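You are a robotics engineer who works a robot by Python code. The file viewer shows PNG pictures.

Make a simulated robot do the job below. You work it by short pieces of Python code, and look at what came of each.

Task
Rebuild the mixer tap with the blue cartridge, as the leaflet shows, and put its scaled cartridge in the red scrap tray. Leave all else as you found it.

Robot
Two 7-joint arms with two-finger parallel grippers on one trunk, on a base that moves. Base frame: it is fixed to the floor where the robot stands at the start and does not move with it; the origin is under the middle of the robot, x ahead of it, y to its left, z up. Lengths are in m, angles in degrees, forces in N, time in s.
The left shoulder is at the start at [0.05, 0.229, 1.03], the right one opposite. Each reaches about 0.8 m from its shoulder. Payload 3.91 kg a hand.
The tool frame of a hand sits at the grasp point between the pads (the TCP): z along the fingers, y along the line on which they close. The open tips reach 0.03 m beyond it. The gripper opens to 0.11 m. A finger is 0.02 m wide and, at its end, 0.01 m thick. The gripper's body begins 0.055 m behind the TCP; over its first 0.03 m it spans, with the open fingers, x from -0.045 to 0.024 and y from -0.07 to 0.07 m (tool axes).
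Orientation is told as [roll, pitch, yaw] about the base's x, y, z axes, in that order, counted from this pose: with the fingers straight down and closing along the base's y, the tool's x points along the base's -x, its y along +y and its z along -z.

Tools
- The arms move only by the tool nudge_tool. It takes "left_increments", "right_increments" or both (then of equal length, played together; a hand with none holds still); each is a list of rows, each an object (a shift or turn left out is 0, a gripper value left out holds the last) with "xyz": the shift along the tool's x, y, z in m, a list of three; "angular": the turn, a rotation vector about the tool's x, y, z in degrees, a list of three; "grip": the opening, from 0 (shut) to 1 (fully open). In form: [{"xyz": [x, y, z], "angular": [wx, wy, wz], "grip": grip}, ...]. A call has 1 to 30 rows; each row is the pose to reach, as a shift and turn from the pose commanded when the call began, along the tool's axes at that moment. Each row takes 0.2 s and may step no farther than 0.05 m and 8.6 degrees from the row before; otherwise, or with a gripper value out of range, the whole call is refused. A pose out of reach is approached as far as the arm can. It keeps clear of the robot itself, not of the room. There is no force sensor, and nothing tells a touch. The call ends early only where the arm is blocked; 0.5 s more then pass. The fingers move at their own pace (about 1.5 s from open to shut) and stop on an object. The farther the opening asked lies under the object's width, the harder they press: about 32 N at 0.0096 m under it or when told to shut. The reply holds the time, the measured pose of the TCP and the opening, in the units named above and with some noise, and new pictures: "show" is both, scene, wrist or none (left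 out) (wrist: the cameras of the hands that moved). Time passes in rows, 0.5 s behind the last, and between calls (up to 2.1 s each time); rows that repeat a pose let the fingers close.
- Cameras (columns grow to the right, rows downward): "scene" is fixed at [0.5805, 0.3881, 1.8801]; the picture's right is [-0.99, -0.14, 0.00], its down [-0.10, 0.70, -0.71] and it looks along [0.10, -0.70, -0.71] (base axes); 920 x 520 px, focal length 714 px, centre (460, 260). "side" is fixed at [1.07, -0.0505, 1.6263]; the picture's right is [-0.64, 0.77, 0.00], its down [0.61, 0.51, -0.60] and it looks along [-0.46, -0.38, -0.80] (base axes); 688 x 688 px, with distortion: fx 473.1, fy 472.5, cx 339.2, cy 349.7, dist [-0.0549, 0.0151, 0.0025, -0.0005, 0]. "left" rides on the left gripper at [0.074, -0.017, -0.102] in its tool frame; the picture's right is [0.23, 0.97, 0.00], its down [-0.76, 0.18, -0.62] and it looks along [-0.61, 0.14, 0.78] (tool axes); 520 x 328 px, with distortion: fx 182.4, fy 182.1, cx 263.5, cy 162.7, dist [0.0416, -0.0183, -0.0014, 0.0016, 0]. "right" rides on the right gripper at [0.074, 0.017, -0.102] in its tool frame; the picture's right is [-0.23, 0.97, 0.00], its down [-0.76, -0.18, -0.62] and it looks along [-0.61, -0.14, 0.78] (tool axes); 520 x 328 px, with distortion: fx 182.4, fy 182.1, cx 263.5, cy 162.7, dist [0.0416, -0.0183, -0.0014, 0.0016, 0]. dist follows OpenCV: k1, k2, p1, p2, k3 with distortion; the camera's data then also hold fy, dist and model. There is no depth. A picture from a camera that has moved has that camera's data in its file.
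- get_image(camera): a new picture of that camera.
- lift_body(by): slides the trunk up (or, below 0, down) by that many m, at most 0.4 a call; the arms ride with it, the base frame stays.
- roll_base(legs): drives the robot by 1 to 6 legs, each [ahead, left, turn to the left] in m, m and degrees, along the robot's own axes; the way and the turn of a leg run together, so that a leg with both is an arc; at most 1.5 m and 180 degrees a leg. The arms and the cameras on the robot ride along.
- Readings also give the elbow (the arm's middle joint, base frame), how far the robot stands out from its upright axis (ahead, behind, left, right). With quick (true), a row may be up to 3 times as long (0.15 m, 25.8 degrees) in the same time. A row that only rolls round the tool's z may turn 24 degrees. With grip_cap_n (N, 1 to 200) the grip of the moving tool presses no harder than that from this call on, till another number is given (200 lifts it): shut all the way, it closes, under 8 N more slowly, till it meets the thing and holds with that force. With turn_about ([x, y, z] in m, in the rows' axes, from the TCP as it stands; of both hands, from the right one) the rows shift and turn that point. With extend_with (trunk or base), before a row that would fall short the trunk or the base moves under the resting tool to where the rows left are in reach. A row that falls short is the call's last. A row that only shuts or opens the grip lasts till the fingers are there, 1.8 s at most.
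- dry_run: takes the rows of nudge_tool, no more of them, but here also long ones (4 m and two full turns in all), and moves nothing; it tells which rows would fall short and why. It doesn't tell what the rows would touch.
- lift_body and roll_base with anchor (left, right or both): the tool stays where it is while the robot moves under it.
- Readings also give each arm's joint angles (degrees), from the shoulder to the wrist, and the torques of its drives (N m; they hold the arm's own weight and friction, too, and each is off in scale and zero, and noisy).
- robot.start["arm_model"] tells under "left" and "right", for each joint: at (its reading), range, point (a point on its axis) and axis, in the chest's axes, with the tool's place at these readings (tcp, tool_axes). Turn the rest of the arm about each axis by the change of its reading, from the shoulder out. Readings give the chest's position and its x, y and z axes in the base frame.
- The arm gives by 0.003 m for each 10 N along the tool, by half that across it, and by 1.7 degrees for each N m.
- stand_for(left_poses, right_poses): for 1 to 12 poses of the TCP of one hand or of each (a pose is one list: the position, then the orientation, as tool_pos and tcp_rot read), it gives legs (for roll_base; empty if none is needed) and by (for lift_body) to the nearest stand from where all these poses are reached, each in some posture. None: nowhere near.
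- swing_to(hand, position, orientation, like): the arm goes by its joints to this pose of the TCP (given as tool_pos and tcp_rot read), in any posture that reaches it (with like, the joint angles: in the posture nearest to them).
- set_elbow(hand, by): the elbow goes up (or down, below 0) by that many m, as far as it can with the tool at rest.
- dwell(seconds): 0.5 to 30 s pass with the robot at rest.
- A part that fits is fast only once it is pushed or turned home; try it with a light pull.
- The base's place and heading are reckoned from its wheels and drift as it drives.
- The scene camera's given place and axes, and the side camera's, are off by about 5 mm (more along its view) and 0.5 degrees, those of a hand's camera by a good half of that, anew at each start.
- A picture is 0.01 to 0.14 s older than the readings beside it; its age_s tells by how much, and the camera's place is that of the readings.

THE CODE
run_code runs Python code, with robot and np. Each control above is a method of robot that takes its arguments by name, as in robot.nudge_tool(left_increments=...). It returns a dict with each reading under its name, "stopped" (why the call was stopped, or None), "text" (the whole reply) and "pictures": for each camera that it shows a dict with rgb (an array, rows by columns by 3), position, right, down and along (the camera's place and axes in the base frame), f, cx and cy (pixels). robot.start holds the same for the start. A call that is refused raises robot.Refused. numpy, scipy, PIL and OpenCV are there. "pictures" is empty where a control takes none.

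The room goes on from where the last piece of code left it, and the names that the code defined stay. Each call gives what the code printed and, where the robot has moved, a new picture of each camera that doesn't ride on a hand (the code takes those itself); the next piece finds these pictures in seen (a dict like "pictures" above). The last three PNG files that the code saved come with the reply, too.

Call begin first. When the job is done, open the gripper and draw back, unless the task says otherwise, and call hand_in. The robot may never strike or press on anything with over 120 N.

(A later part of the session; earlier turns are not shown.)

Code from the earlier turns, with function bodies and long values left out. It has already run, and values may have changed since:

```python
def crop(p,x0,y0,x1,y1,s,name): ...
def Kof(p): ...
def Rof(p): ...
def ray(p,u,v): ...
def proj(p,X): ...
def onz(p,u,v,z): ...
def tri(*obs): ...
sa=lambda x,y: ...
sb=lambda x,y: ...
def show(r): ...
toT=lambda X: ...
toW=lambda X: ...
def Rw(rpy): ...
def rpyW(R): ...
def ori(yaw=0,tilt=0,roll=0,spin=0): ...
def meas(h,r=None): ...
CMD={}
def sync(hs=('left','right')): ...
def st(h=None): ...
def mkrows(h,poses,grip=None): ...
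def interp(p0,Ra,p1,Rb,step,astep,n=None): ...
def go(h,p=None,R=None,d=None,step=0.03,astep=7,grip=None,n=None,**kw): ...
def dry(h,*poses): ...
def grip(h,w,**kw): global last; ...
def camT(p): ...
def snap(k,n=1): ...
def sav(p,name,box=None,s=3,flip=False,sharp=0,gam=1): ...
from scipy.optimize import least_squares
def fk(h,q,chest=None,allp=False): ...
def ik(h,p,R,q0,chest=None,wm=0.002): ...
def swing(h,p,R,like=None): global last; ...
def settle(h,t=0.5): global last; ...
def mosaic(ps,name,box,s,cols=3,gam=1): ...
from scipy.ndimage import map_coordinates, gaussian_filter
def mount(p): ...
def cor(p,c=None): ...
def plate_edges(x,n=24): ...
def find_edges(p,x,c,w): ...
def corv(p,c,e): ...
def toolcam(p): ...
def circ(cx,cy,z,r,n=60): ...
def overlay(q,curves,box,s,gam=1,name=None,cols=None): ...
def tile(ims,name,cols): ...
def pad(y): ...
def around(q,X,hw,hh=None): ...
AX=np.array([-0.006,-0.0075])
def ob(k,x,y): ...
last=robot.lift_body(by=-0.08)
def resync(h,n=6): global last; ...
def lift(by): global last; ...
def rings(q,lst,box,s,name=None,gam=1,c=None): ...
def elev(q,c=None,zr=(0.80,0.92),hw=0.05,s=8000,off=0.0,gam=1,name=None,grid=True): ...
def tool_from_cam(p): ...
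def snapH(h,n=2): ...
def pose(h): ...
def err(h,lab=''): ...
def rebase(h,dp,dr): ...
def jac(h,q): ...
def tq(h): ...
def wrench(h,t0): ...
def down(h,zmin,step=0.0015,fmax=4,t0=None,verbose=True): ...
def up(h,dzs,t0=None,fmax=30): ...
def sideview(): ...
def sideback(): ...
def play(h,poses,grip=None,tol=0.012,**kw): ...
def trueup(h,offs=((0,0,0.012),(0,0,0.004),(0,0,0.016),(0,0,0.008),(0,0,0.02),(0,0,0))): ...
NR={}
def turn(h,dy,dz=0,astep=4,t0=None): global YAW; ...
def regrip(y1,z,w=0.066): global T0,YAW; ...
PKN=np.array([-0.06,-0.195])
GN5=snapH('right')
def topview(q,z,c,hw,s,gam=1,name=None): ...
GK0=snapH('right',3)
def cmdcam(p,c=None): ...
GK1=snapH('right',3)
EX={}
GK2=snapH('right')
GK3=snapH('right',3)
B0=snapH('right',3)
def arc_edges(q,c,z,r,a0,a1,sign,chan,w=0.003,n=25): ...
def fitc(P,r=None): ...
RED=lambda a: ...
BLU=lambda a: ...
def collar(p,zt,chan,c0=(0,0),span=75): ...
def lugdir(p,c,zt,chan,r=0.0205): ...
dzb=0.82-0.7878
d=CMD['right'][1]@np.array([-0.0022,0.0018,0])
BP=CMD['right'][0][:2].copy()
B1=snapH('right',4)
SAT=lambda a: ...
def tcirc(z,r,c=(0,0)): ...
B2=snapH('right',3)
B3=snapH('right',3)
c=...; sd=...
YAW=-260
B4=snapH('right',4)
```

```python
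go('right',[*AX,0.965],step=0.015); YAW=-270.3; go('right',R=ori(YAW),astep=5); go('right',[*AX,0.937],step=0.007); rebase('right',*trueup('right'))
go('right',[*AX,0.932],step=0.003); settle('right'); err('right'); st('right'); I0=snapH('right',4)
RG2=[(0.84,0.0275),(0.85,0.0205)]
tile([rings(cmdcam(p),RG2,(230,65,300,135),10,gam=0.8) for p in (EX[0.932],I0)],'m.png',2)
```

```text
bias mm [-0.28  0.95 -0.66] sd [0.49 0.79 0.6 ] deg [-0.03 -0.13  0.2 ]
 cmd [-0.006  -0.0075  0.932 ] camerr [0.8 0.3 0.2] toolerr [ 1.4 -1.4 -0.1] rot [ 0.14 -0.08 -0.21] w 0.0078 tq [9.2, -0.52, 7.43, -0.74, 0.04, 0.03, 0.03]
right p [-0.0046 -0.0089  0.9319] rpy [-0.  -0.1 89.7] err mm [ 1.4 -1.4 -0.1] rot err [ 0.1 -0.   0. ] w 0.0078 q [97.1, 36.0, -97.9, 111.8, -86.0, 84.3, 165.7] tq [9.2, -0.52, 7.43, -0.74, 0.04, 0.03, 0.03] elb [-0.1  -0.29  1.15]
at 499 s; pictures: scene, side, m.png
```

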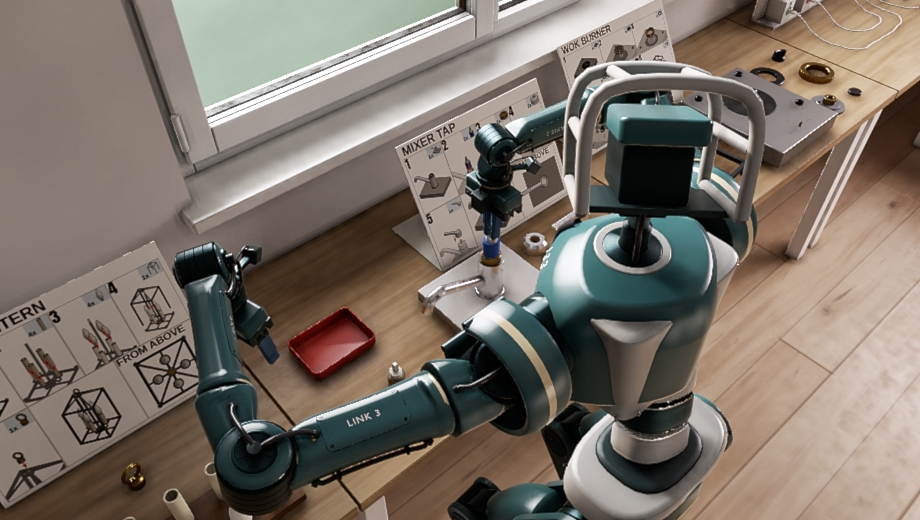

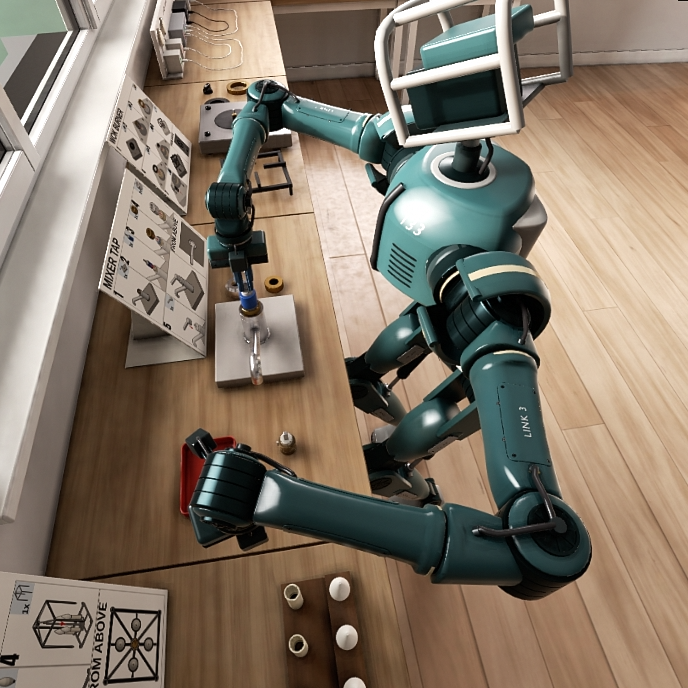

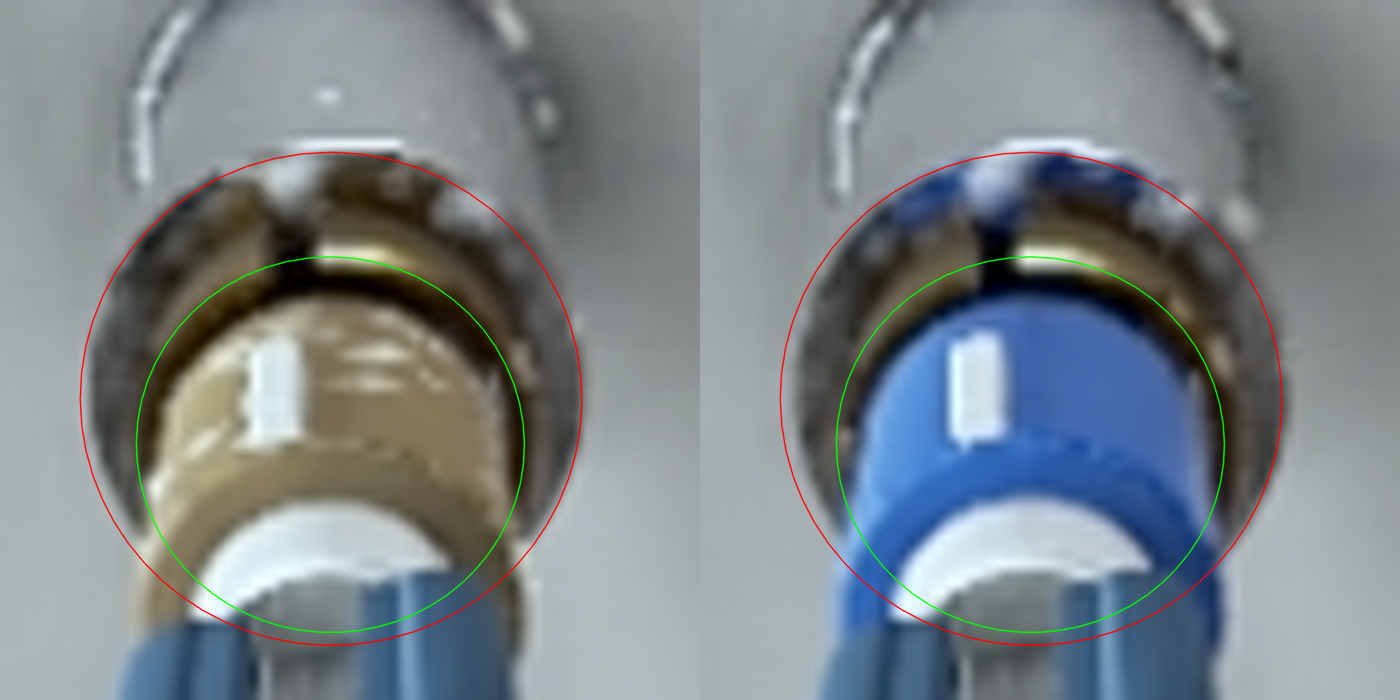

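```python
rebase('right',np.array([0.0008,0,0]),np.zeros(3)); go('right',[*AX,0.930],step=0.002); T0=tq('right'); I1=snapH('right',3)
hit=down('right',0.9165,step=0.0015,fmax=4,t0=T0); I2=snapH('right',3); print(hit)
tile([rings(cmdcam(p),RG2,(230,65,300,135),7,gam=0.8) for p in (I1,I2,EX[0.917])],'m.png',3)
```

```text
z 0.9285 err [-1.3 -0.6  0. ] F [ 0.1 -0.1  0.2] M [0.01 0.   0.02]
z 0.9270 err [-0.2  0.4 -0.7] F [-2.1 -2.7 -0. ] M [ 0.44 -0.39 -0.05]
z 0.9255 err [-1.4 -0.7  0.4] F [-0.3 -0.8  0. ] M [0.02 0.03 0.04]
z 0.9240 err [-0.9 -0.1  2.2] F [-0.2 -0.4  0.5] M [-0.1   0.07  0.  ]
z 0.9225 err [-0.5  0.4 -0.3] F [-0.3 -0.2 -0. ] M [-0.07 -0.02  0.03]
z 0.9210 err [-0.4  0.5  0.1] F [-0.1 -1.   0.2] M [ 0.18 -0.03  0.03]
z 0.9195 err [-1.3  0.4  2.1] F [-0.1 -0.5 -0.1] M [ 0.08 -0.04  0.02]
z 0.9180 err [-0.3  1.   0.3] F [0.2 0.  0. ] M [-0.03  0.04  0.04]
z 0.9165 err [-0.1  0.8  0.4] F [-0.2 -0.5 -0.2] M [ 0.07 -0.06  0.04]
False
at 505 s; pictures: scene, side, m.png
```

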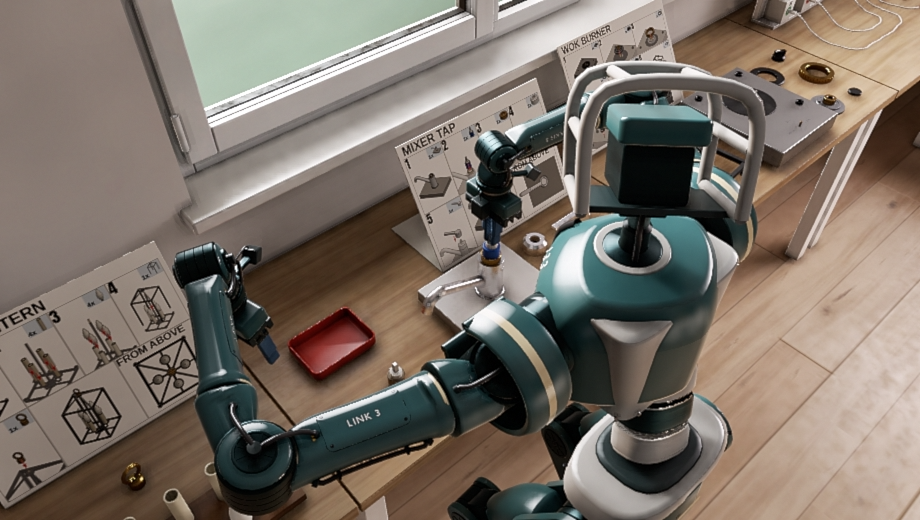

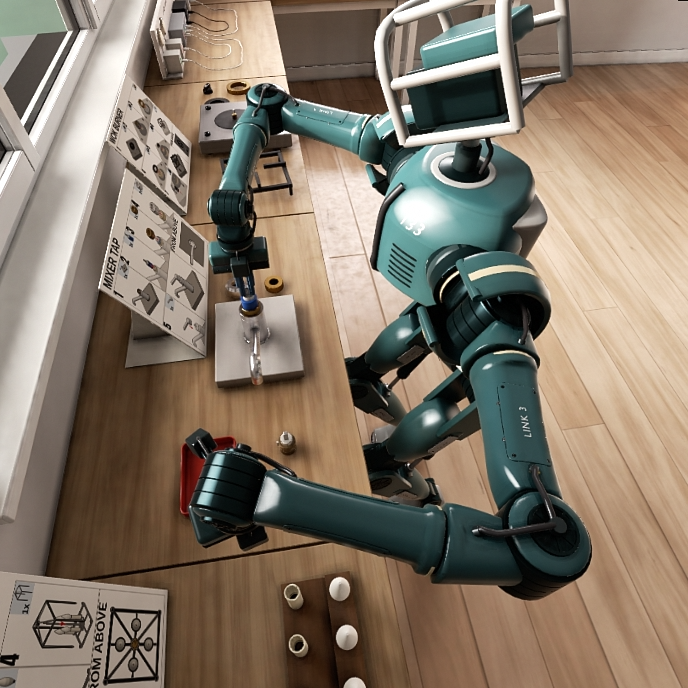

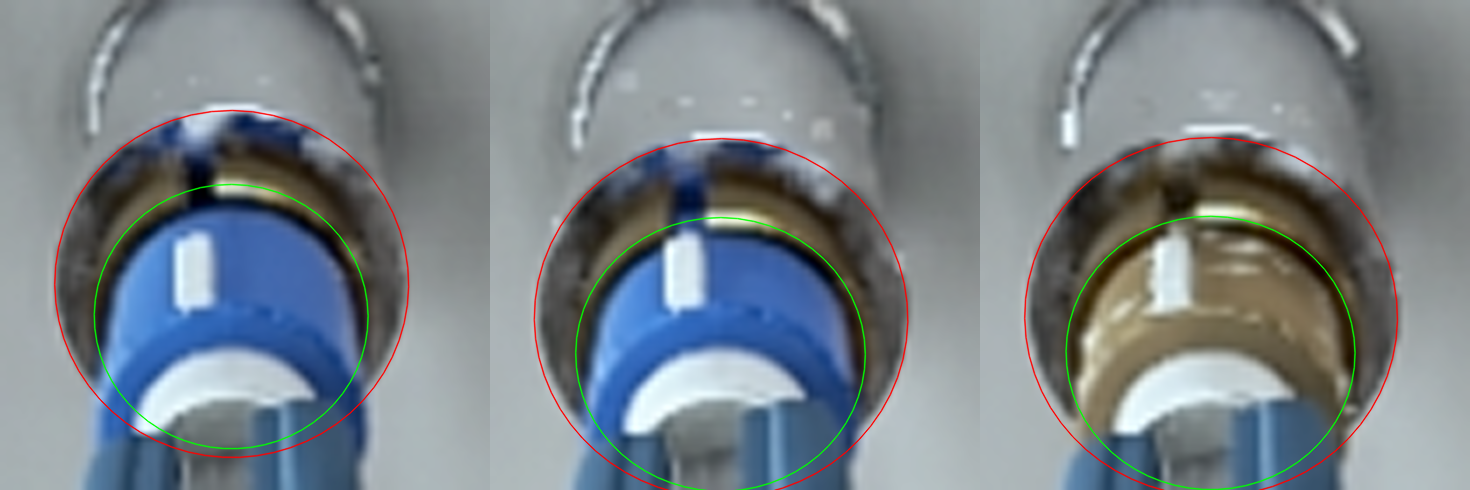

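```python
hit=down('right',0.8955,step=0.0015,fmax=7,t0=T0); I3=snapH('right',3); print(hit)
mosaic([I3,GK1],'m.png',(220,70,310,165),8,2,0.8)
```

```text
z 0.9150 err [-0.4  0.  -0.3] F [0.  0.  0.2] M [-0.03  0.03  0.02]
z 0.9135 err [0.7 0.1 0.9] F [-0.3 -0.3  0.6] M [ 0.05 -0.07  0.03]
z 0.9120 err [0.7 1.9 0.2] F [-0.7 -0.2  0. ] M [ 0.03 -0.15  0.02]
z 0.9105 err [ 0.9 -0.1 -0. ] F [-1.5 -1.2 -0.2] M [ 0.24 -0.32  0.  ]
z 0.9090 err [0.2 0.8 0.5] F [-1.5 -1.3 -0.1] M [ 0.25 -0.35  0.01]
z 0.9075 err [0.4 0.7 1.5] F [-1.9 -1.9 -0.1] M [ 0.33 -0.42  0.03]
z 0.9060 err [-0.1  0.2  0.6] F [-0.5 -0.6  0.1] M [ 0.05 -0.09  0.04]
z 0.9045 err [0.2 0.5 0.6] F [-0.2 -0.4  0.2] M [ 0.   -0.07  0.  ]
z 0.9030 err [-0.7 -0.2  0.2] F [-0.5 -1.8  0.4] M [-0.12  0.16  0.04]
z 0.9015 err [-0.3 -0.7 -0.2] F [-1.1 -1.4  0.3] M [ 0.15 -0.17  0.05]
z 0.9000 err [-0.2  0.1  0.5] F [-0.9 -1.   0.3] M [ 0.12 -0.17  0.03]
z 0.8985 err [-0.9 -0.8  1.8] F [-0.9 -0.3 -2.4] M [-0.05 -0.22 -0.01]
z 0.8970 err [-0.9 -0.7  3.3] F [ 0.6  0.6 -5.5] M [-0.05 -0.08 -0.02]
z 0.8955 err [-1.1 -0.3  4.9] F [ 0.6  1.  -9.4] M [ 0.05 -0.18  0.05]
True
at 512 s; pictures: scene, side, m.png
```

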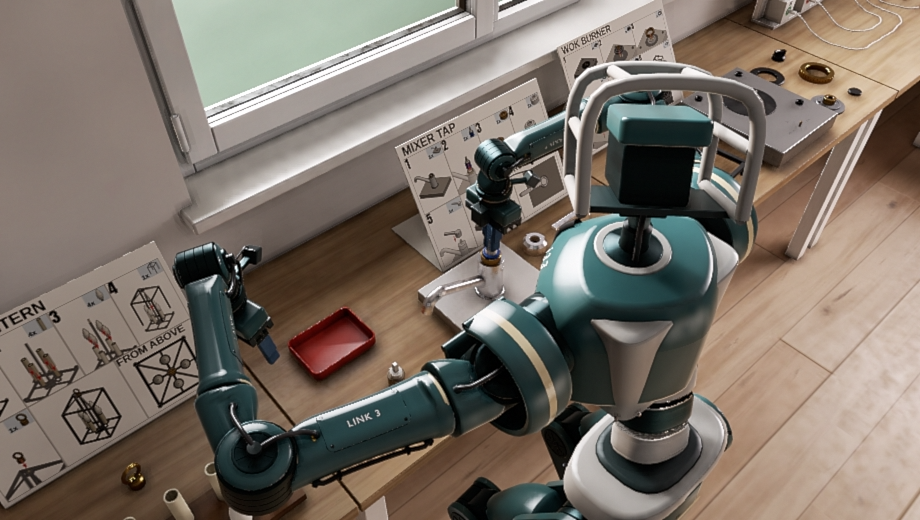

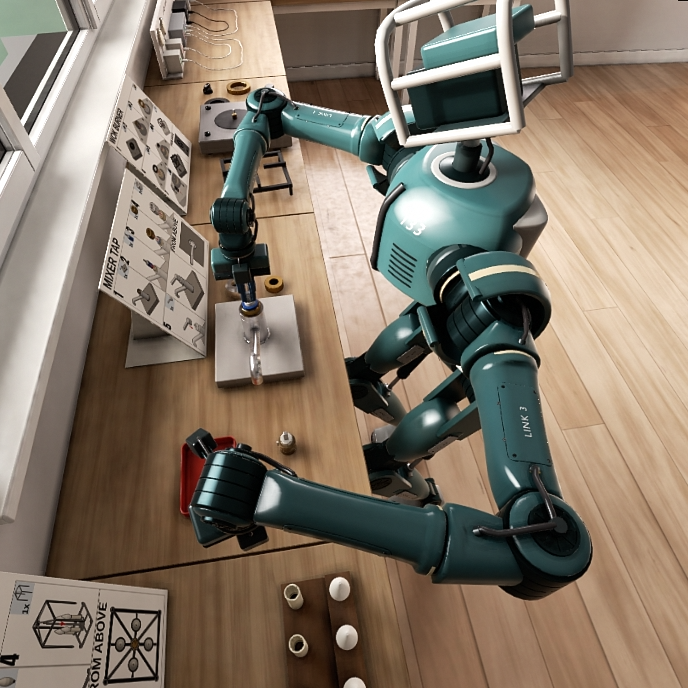

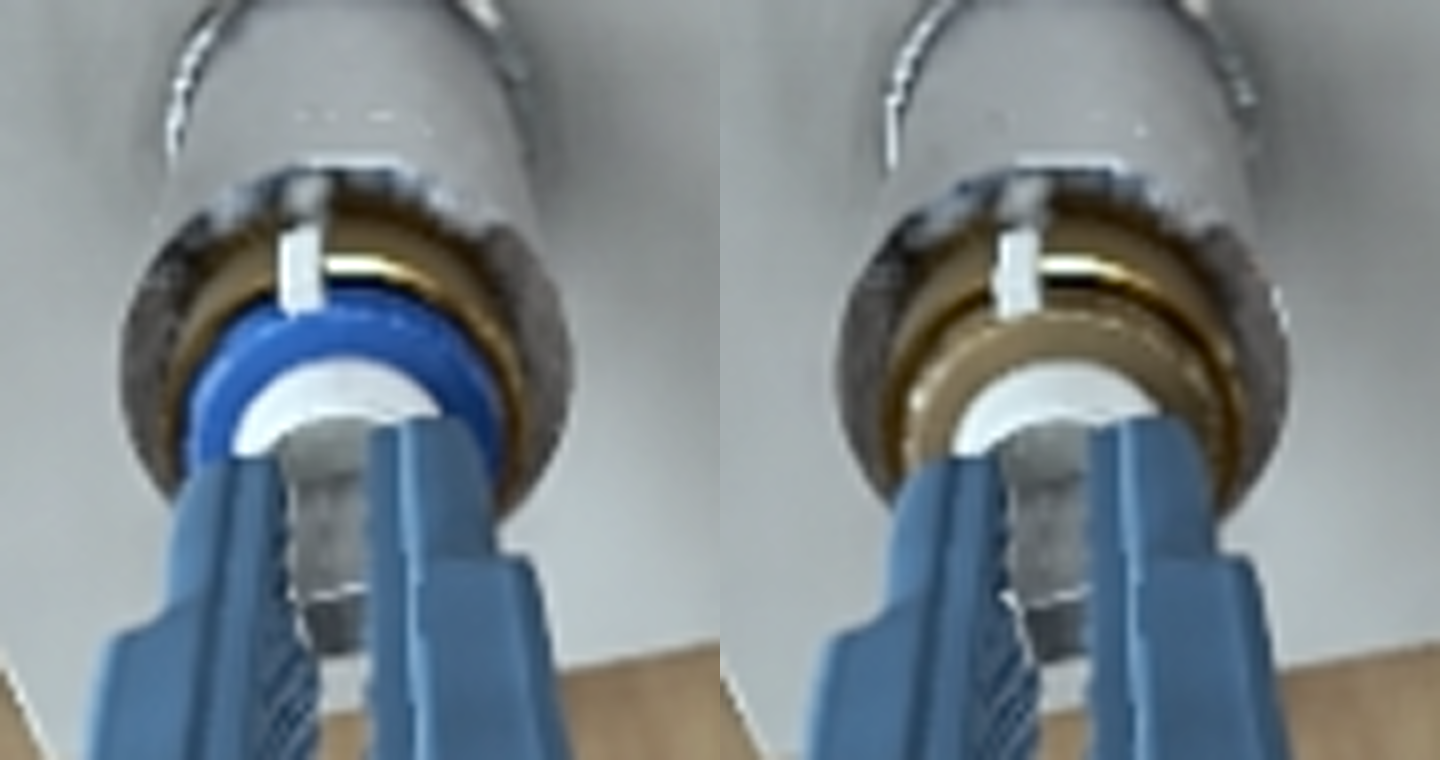

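```python
go('right',[*AX,0.899],step=0.003); grip('right',0.014); grip('right',0.0304); I4=snapH('right',3)
go('right',[*AX,0.95],step=0.012,grip=0.0304/0.11); grip('right',0.068)
for y in [-180,-90.3]: go('right',R=ori(y),astep=15)
YAW=-90.3
go('right',[0.0,-0.15,0.95],step=0.02); go('right',[-0.02,-0.195,0.86],step=0.02); go('right',[*PKN,0.80],step=0.015); go('right',[*PKN,0.77],step=0.01)
rebase('right',*trueup('right'))
go('right',[*PKN,0.7437],step=0.005); settle('right'); err('right'); N1=snapH('right',3)
mosaic([I4,GK0],'k.png',(220,70,310,165),6,2,0.8)
tile([overlay(toolcam(p),[tcirc(0.014,0.0243),tcirc(0.014,0.0125),tcirc(0.033,0.0243)],(215,85,315,180),7,0.8) for p in (GN5,N1)],'m.png',2)
```

```text
bias mm [-0.76 -0.26 -0.61] sd [0.33 0.46 0.36] deg [ 0.3   0.02 -0.18]
 cmd [-0.06   -0.195   0.7437] camerr [ 1.   0.1 -0.8] toolerr [-0.4 -0.2 -0.1] rot [-0.35  0.01 -0.11] w 0.0678 tq [6.36, 3.17, 5.9, 2.11, 0.0, -0.02, 0.02]
at 533 s; pictures: scene, side, k.png, m.png
```

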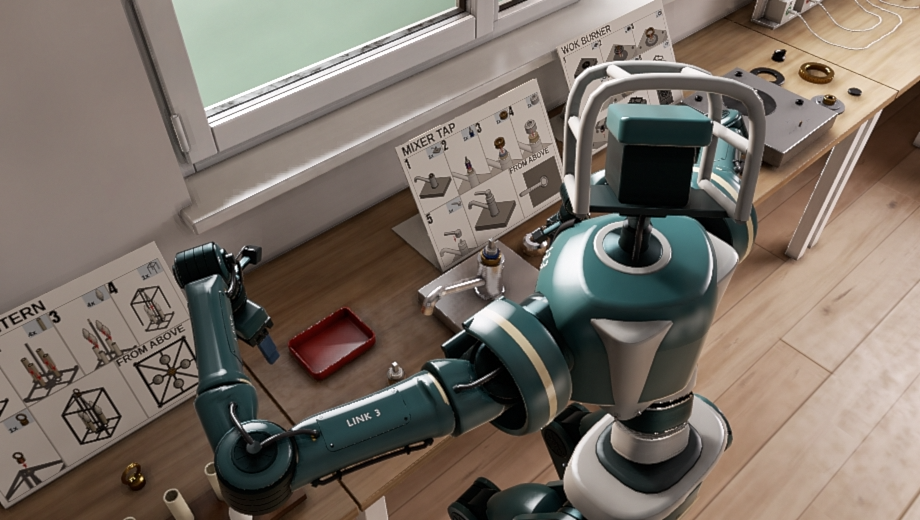

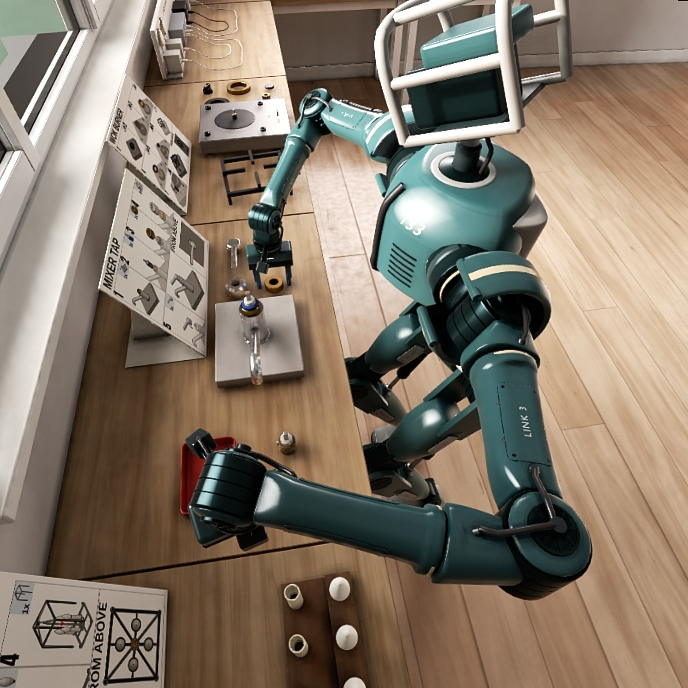

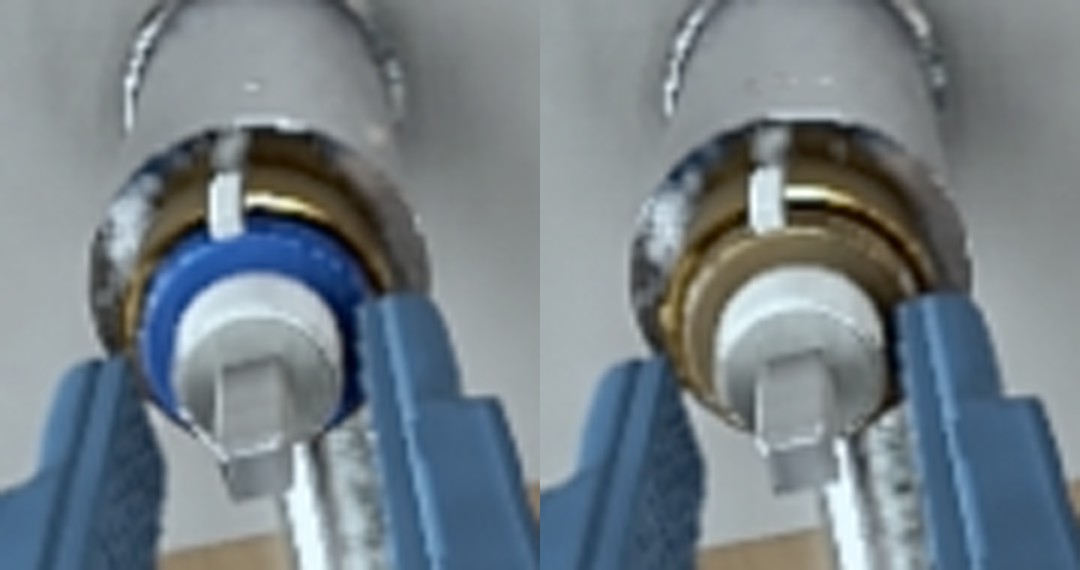

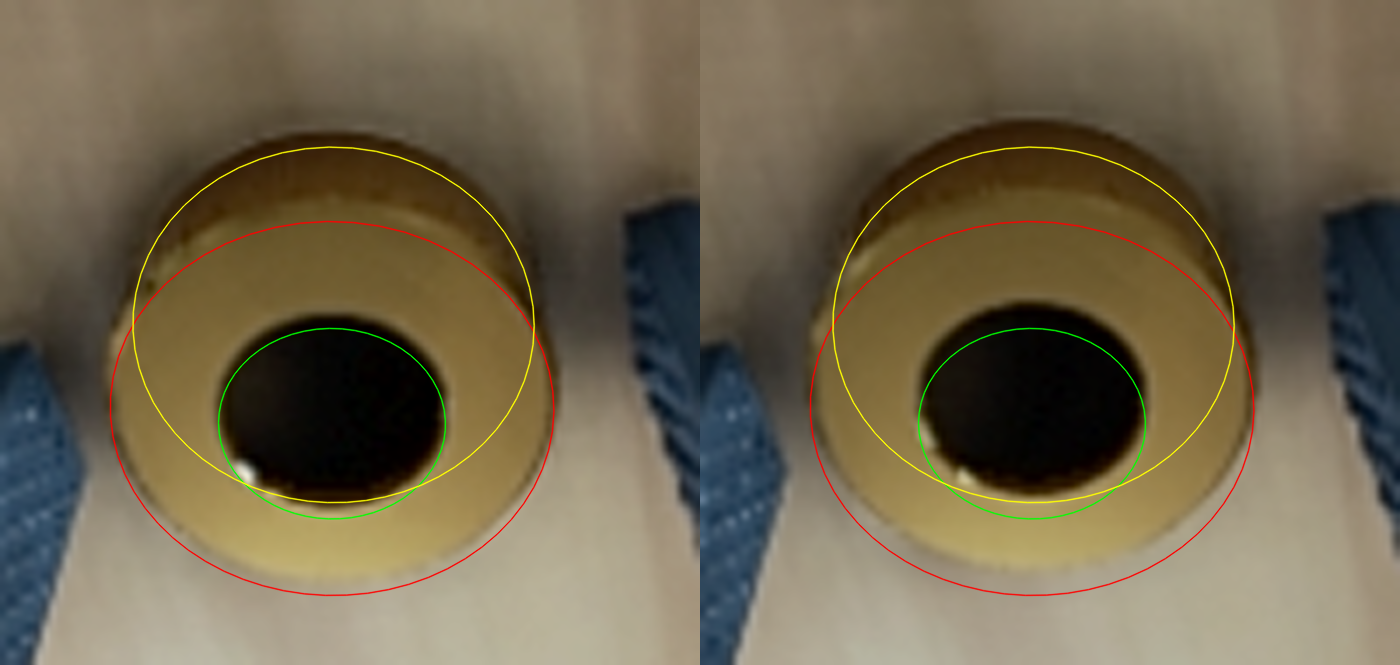

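```python
GRN=lambda a:a[:,:,1]
def hole(p,zt,r,c0=(0,0),sign=-1,chan=RED,span=100,w0=0.005):
    q=toolcam(p); c=np.array(c0,float)
    for w in [w0,0.002]:
        P=arc_edges(q,c,zt,r,13-span,13+span,sign,chan,w,n=35); c,sd=fitc(P,r)
    v,sd2=fitc(P); return (c*1000).round(2),round(sd,2),(v*1000).round(2)
print(hole(GN5,0.014,0.0125),hole(N1,0.014,0.0125))
for i in range(3):
    c=hole(N1,0.014,0.0125)[0]
    if np.linalg.norm(c)<0.35: break
    go('right',d=CMD['right'][1]@np.r_[c/1000*0.9,0],n=2); settle('right'); N1=snapH('right',3); print(hole(N1,0.014,0.0125)); err('right')
tile([overlay(toolcam(p),[tcirc(0.014,0.0243),tcirc(0.014,0.0125),tcirc(0.033,0.0243)],(215,85,315,180),7,0.8) for p in (NR[-90],N1)],'m.png',2)
```

```text
(array([1.69, 0.43]), np.float64(0.09), array([ 1.59,  0.41, 12.58])) (array([2.94, 0.79]), np.float64(0.11), array([ 3.04,  0.82, 12.41]))
(array([0.16, 0.18]), np.float64(0.11), array([ 0.29,  0.21, 12.39]))
 cmd [-0.0593 -0.1924  0.7437] camerr [-0.3  0.9  1.4] toolerr [-0.9  0.1  1.9] rot [-0.36  0.06 -0.08] w 0.0678 tq [6.1, 2.9, 5.82, 2.17, 0.01, -0.03, 0.05]
at 535 s; pictures: scene, side, m.png
```

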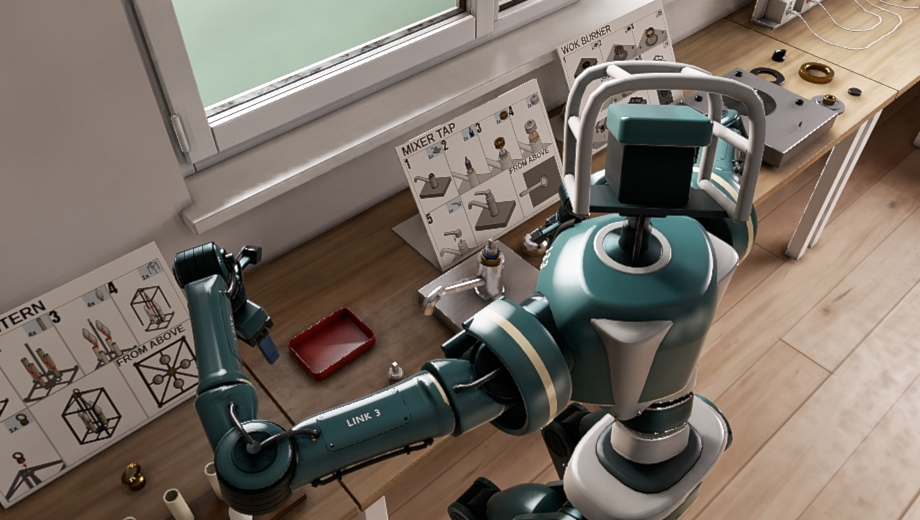

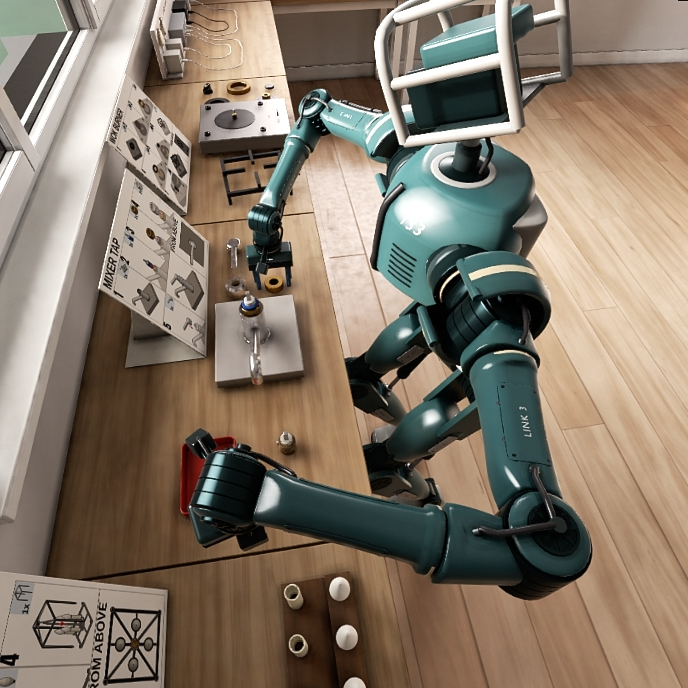

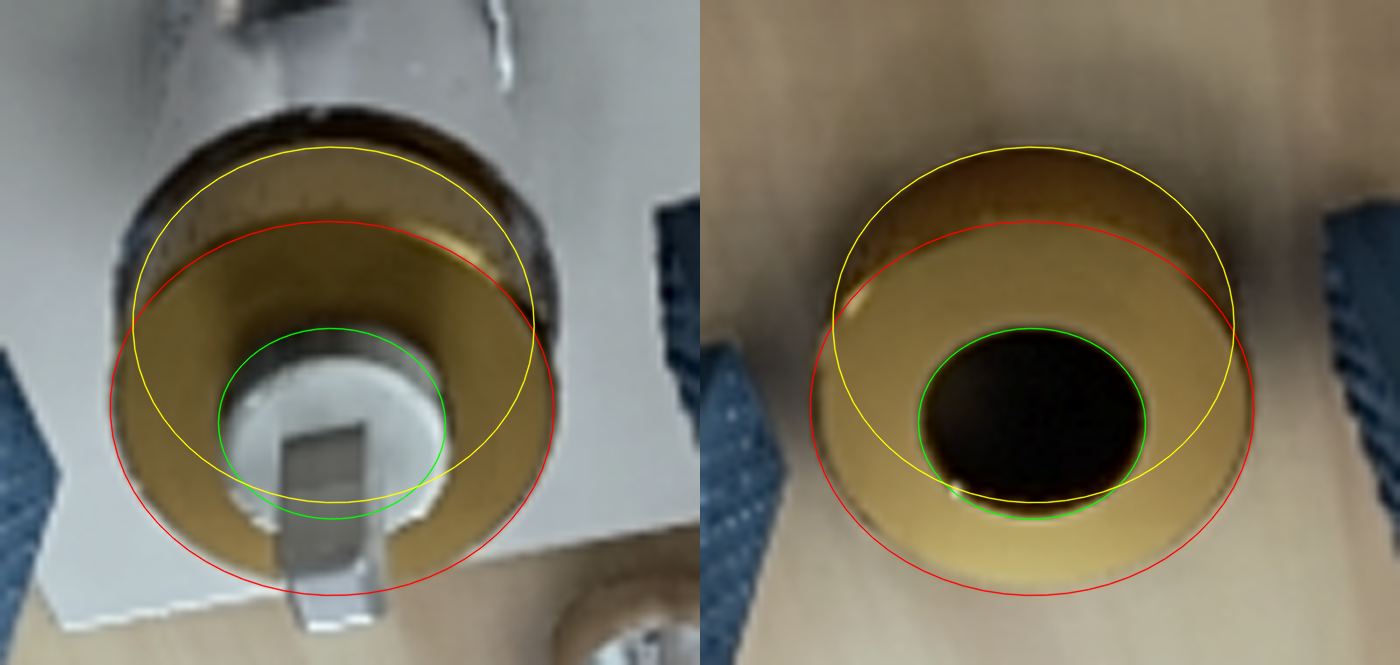

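```python
go('right',d=CMD['right'][1]@np.array([-0.0008,0,0.0012]),n=2); settle('right'); N1=snapH('right',3); print(hole(N1,0.014,0.0125)); err('right')
grip('right',0.056); grip('right',0); settle('right'); N2=snapH('right',3); print(hole(N2,0.014,0.0125),last['right_width'])
go('right',d=[0,0,0.05],step=0.01); go('right',[-0.02,-0.195,0.86],step=0.02); go('right',[0.0,-0.15,0.955],step=0.02); go('right',[*AX,0.955],step=0.02)
for y in [-20,55]: go('right',R=ori(y),astep=15)
YAW=55; go('right',[*AX,0.93],step=0.008); rebase('right',*trueup('right')); N3=snapH('right',3); print(hole(N3,0.014,0.0125)); st('right')
tile([overlay(toolcam(p),[tcirc(0.014,0.0243),tcirc(0.014,0.0125),tcirc(0.033,0.0243)],(215,65,315,180),7,0.8) for p in (N2,N3)],'m.png',2)
```

```text
(array([0.24, 0.63]), np.float64(0.11), array([ 0.08,  0.59, 12.63]))
 cmd [-0.0593 -0.1932  0.7425] camerr [-1.5  0.4  0.4] toolerr [-0.4  0.1 -0.2] rot [-0.37  0.03 -0.05] w 0.0678 tq [6.07, 2.9, 5.77, 2.15, -0.03, -0.04, 0.05]
(array([0.24, 0.44]), np.float64(0.1), array([ 0.19,  0.43, 12.54])) 0.0483
bias mm [ 0.46  0.79 -0.31] sd [0.52 0.41 0.46] deg [-0.06  0.04 -0.06]
(array([0.27, 2.36]), np.float64(0.67), array([ 0.62,  2.5 , 12.24]))
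right p [-0.0067 -0.007   0.9305] rpy [ 0.1  0.1 54.9] err mm [-0.7  0.5  0.5] rot err [-0.   0.1 -0.1] w 0.0483 q [88.4, 36.2, -90.0, 112.0, -91.6, 89.7, -159.1] tq [8.81, 0.76, 7.29, 0.23, -0.06, -0.08, 0.03] elb [-0.1  -0.29  1.12]
at 553 s; pictures: scene, side, m.png
```

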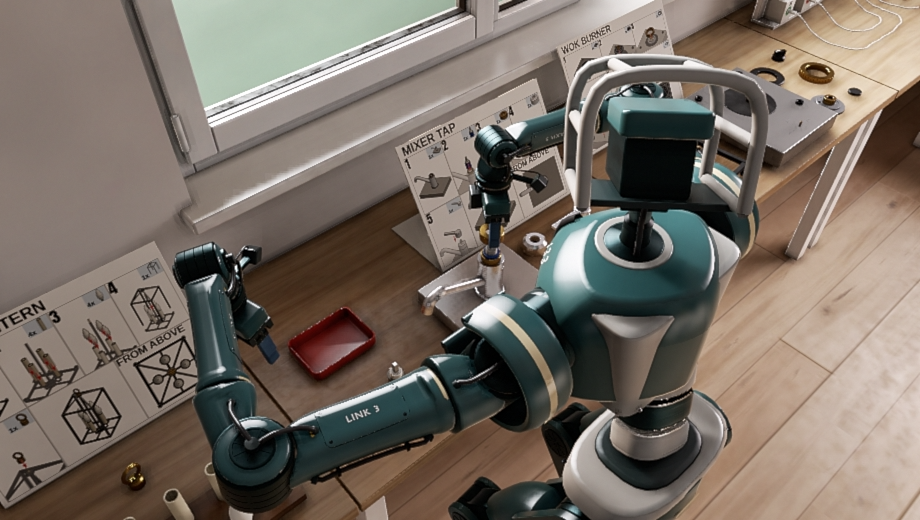

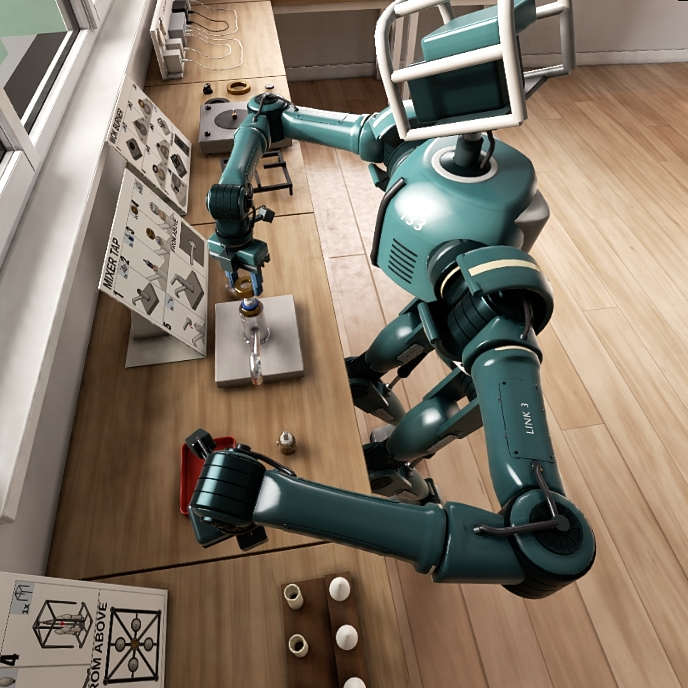

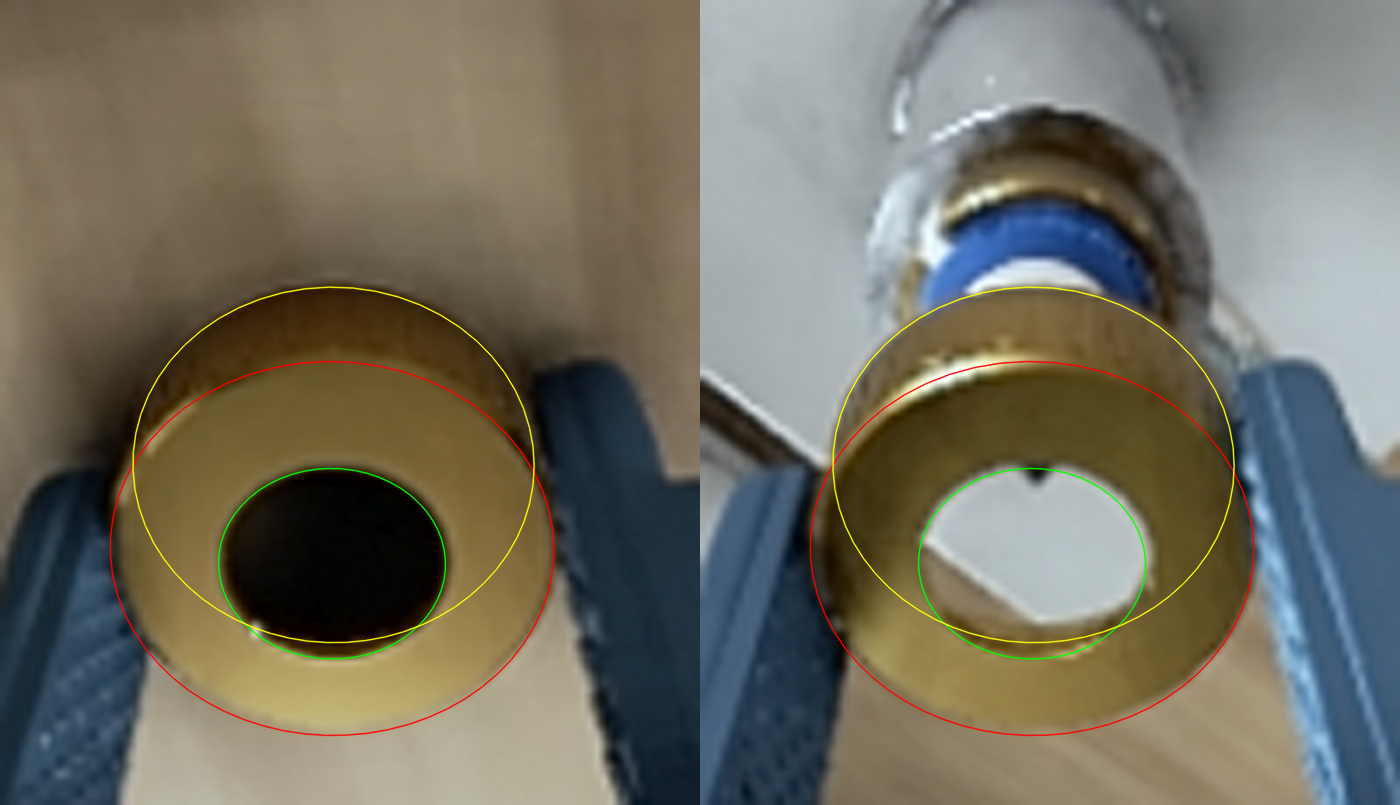

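```python
go('right',[*AX,0.908],step=0.005); go('right',[*AX,0.902],step=0.003); T0=tq('right'); N4=snapH('right',3); err('right')
hit=down('right',0.872,step=0.0015,fmax=4,t0=T0); N5=snapH('right',3); print(hit)
tile([rings(cmdcam(N4),RG2,(215,75,315,180),7,gam=0.8),rings(cor(N5),[(0.84,0.0275)],(215,75,315,180),7,gam=0.8)],'m.png',2)
```

```text
cmd [-0.006  -0.0075  0.902 ] camerr [-0.7  0.  -0.7] toolerr [ 0.7 -2.  -1.2] rot [-0.13  0.01 -0.04] w 0.0483 tq [9.05, -0.03, 7.59, 0.37, -0.06, -0.08, 0.04]
z 0.9005 err [-0.3  0.3 -0.2] F [-1.7 -0.9 -0.6] M [ 0.15 -0.28 -0.07]
z 0.8990 err [-1.   1.   0.6] F [-0.2 -0.1 -0.6] M [ 0.03 -0.05  0.  ]
z 0.8975 err [ 0.3 -0.4  0.9] F [ 0.1  0.3 -0.7] M [-0.08  0.02  0.  ]
z 0.8960 err [-0.4 -0.1  0.1] F [-0.3  0.6 -0.6] M [-0.13 -0.05  0.  ]
z 0.8945 err [ 0.1 -0.5  0.5] F [-0.2  0.3 -0.6] M [-0.06 -0.06  0.01]
z 0.8930 err [0.  0.1 0.7] F [-0.8 -0.1 -0.6] M [-0.01 -0.18 -0.01]
z 0.8915 err [-1.1 -0.3  0.1] F [-0.   0.3 -0.4] M [-0.06 -0.01  0.01]
z 0.8900 err [-1.3 -0.6  0.2] F [-0.5  0.3 -0.6] M [-0.07 -0.09 -0.01]
z 0.8885 err [-1.4 -1.5 -1.6] F [-0.2  0.5 -0.5] M [-0.11 -0.01  0.  ]
z 0.8870 err [-0.7  0.9  2. ] F [-0.7  0.1 -0.5] M [-0.04 -0.16  0.04]
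z 0.8855 err [-0.4 -0.3 -1.1] F [-0.6 -0.5 -0.4] M [ 0.09 -0.1   0.04]
z 0.8840 err [-0.2 -0.5  1.1] F [-0.5 -0.4 -0.4] M [ 0.06 -0.12  0.03]
z 0.8825 err [-1.2 -0.3  0.6] F [-0.8 -1.  -0.7] M [ 0.01 -0.15  0.  ]
z 0.8810 err [-1.   0.1  0.5] F [-0.6 -0.8 -0.4] M [ 0.02 -0.09  0.01]
z 0.8795 err [0.  0.4 1.9] F [-0.8  0.1 -0.6] M [-0.03 -0.15  0.01]
z 0.8780 err [-1.1  0.3  2.2] F [-0.1 -2.3 -2. ] M [ 0.54 -0.21  0.12]
z 0.8765 err [-1.2  0.3  3.7] F [ 0.7  0.7 -6. ] M [-0.05 -0.06  0.04]
True
at 563 s; pictures: scene, side, m.png
```

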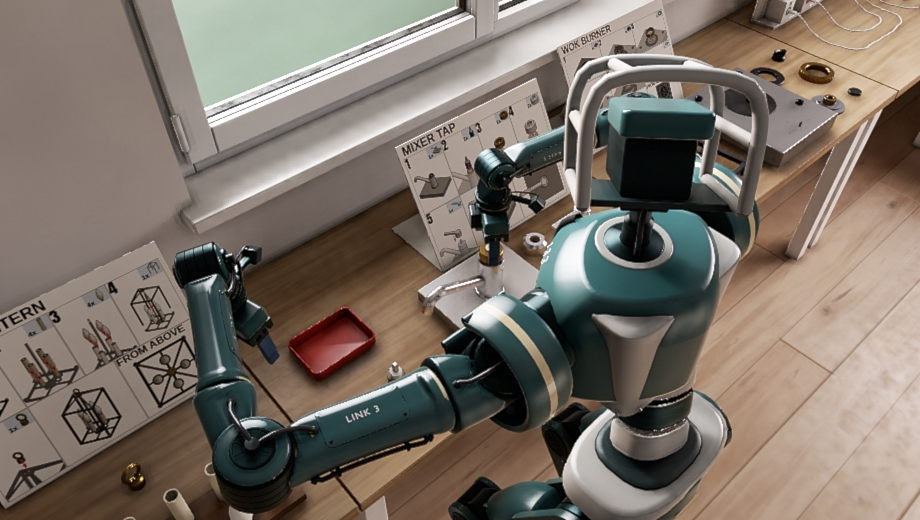

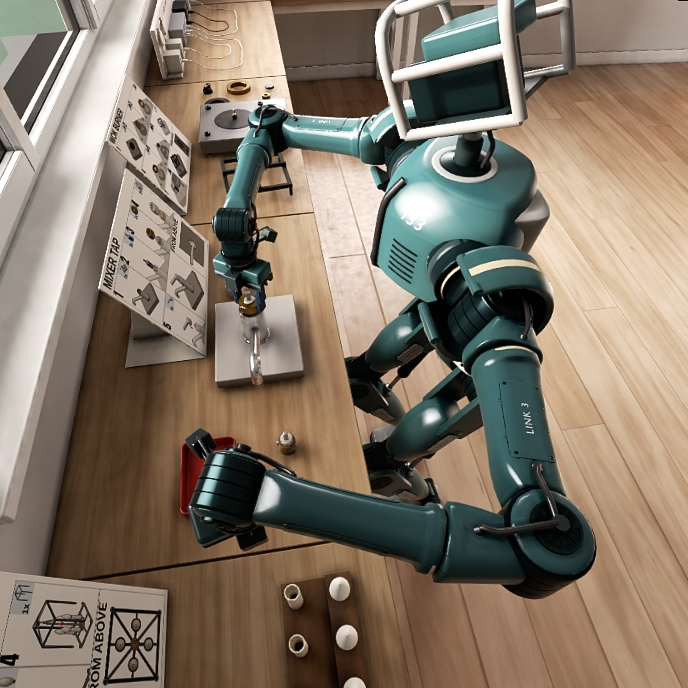

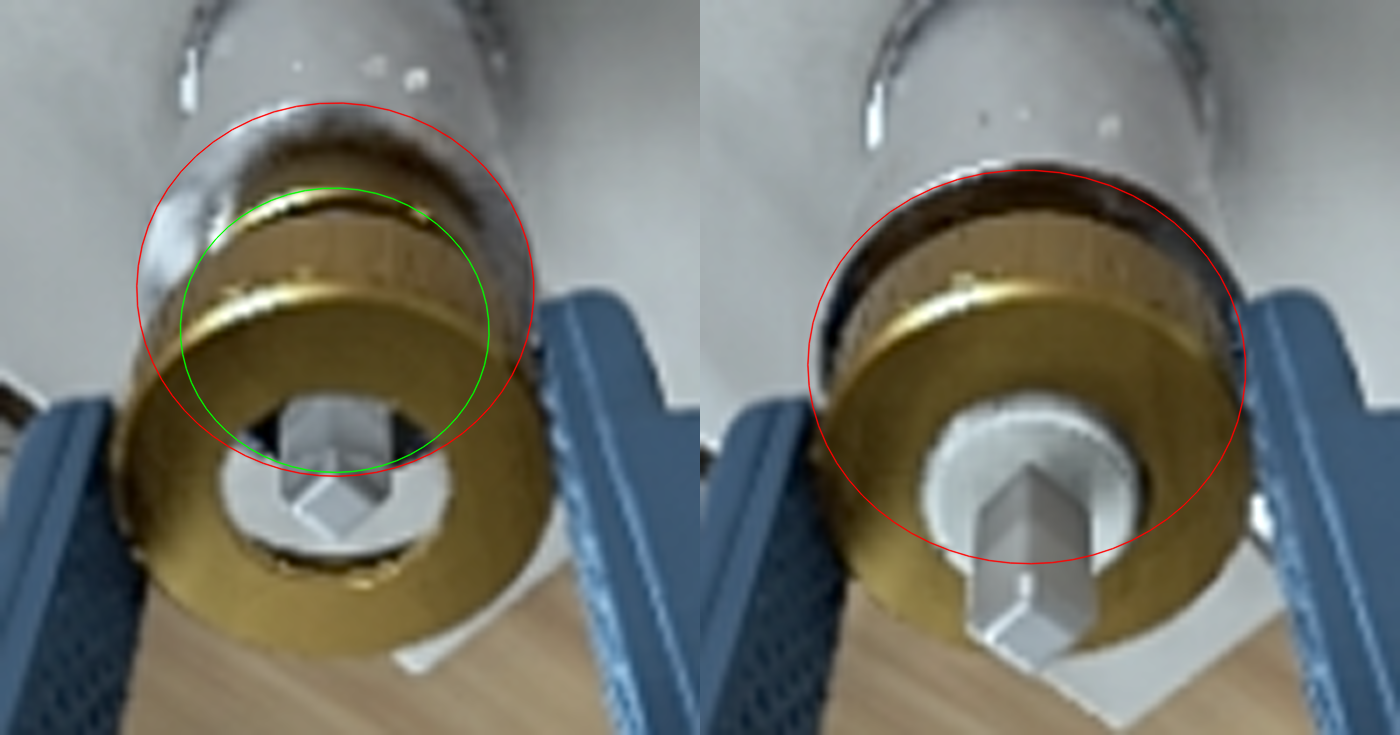

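```python
go('right',[*AX,0.877],step=0.002); TOT=0; ims=[]
def screw(n,tmax=0.45):
    global TOT
    out=[]
    for i in range(n):
        out.append(turn('right',-15,-0.0000625,astep=5)); TOT+=15
        if abs(tq('right')[6])>tmax: print('torque up'); break
    return out
ims=screw(21); print(TOT)
mosaic([N5]+ims[2::3],'m.png',(205,70,325,190),4,4)
```

```text
yaw 40 z 0.8769 err [-1.3  0.7  1.4] rot [-0.   0.1  0.4] F [-1.5 -1.  -5. ] t7 0.14 w 0.0483
yaw 25 z 0.8769 err [0.3 0.7 1.7] rot [-0.1 -0.1  0.6] F [-1.1 -0.4 -5.1] t7 0.13 w 0.0483
yaw 10 z 0.8768 err [-0.8  0.9  3.2] rot [-0.   0.1  0.1] F [-1.2  0.8 -4.9] t7 0.14 w 0.0483
yaw -5 z 0.8768 err [-0.3  0.2  2.6] rot [-0.  -0.   0.3] F [-0.8 -0.7 -5.2] t7 0.12 w 0.0483
yaw -20 z 0.8767 err [0.2 0.9 2.8] rot [0.1 0.  0.3] F [-2.8 -2.3 -3.8] t7 0.17 w 0.0483
yaw -35 z 0.8766 err [-1.5 -0.3  1.7] rot [0.1 0.1 0.4] F [-2.5 -1.  -4.4] t7 0.15 w 0.0483
yaw -50 z 0.8766 err [-0.5  0.3  1.9] rot [ 0.  -0.   0.3] F [-3.2 -2.2 -3.6] t7 0.15 w 0.0483
yaw -65 z 0.8765 err [0.6 1.  3.1] rot [0.1 0.  0.3] F [-1.9 -4.1 -4.5] t7 0.16 w 0.0483
yaw -80 z 0.8764 err [-1.1  0.4  2.1] rot [0.  0.1 0.2] F [-3.  -1.7 -4. ] t7 0.14 w 0.0483
yaw -95 z 0.8764 err [-1.  1.  2.] rot [ 0.1 -0.   0.4] F [-3.5 -3.  -3.8] t7 0.11 w 0.0483
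yaw -110 z 0.8763 err [-1.9  1.1  2.7] rot [ 0.2 -0.   0.3] F [-4.5 -2.8 -4.5] t7 0.12 w 0.0483
yaw -125 z 0.8763 err [-0.9  1.6  1.3] rot [0.2 0.  0.3] F [-6.4 -5.2 -2.5] t7 0.14 w 0.0483
yaw -140 z 0.8762 err [-1.7  1.   2.2] rot [ 0.1 -0.   0.1] F [-4.9 -2.8 -4.1] t7 0.14 w 0.0483
yaw -155 z 0.8761 err [ 0.7 -1.4  1.4] rot [ 0.1 -0.1  0.2] F [-5.3 -3.2 -3.8] t7 0.15 w 0.0483
yaw -170 z 0.8761 err [0.5 0.1 2.3] rot [ 0.  -0.1  0.2] F [-5.1 -2.4 -4.2] t7 0.14 w 0.0483
yaw -185 z 0.8760 err [-0.  -0.   1.6] rot [ 0.1 -0.1  0.3] F [-5.9 -3.8 -4.6] t7 0.13 w 0.0483
yaw -200 z 0.8759 err [-0.7 -0.   2.7] rot [ 0.  -0.3  0.1] F [-7.6 -1.8 -6. ] t7 0.12 w 0.0483
yaw -215 z 0.8759 err [0.5 0.9 2.2] rot [ 0.1 -0.3  0.1] F [-7.7 -1.  -3.9] t7 0.13 w 0.0483
yaw -230 z 0.8758 err [-1.2  0.1  2.4] rot [-0.  -0.3  0.4] F [-10.2  -3.2  -3.2] t7 0.14 w 0.0483
yaw -245 z 0.8758 err [0.  0.3 1.8] rot [-0.2 -0.2  0.4] F [-3.   0.1 -5.4] t7 0.13 w 0.0483
yaw -260 z 0.8757 err [-1.   0.1  2.1] rot [-0.2 -0.2  0.2] F [-5.5 -2.  -4.8] t7 0.14 w 0.0483
315
at 583 s; pictures: scene, side, m.png
```

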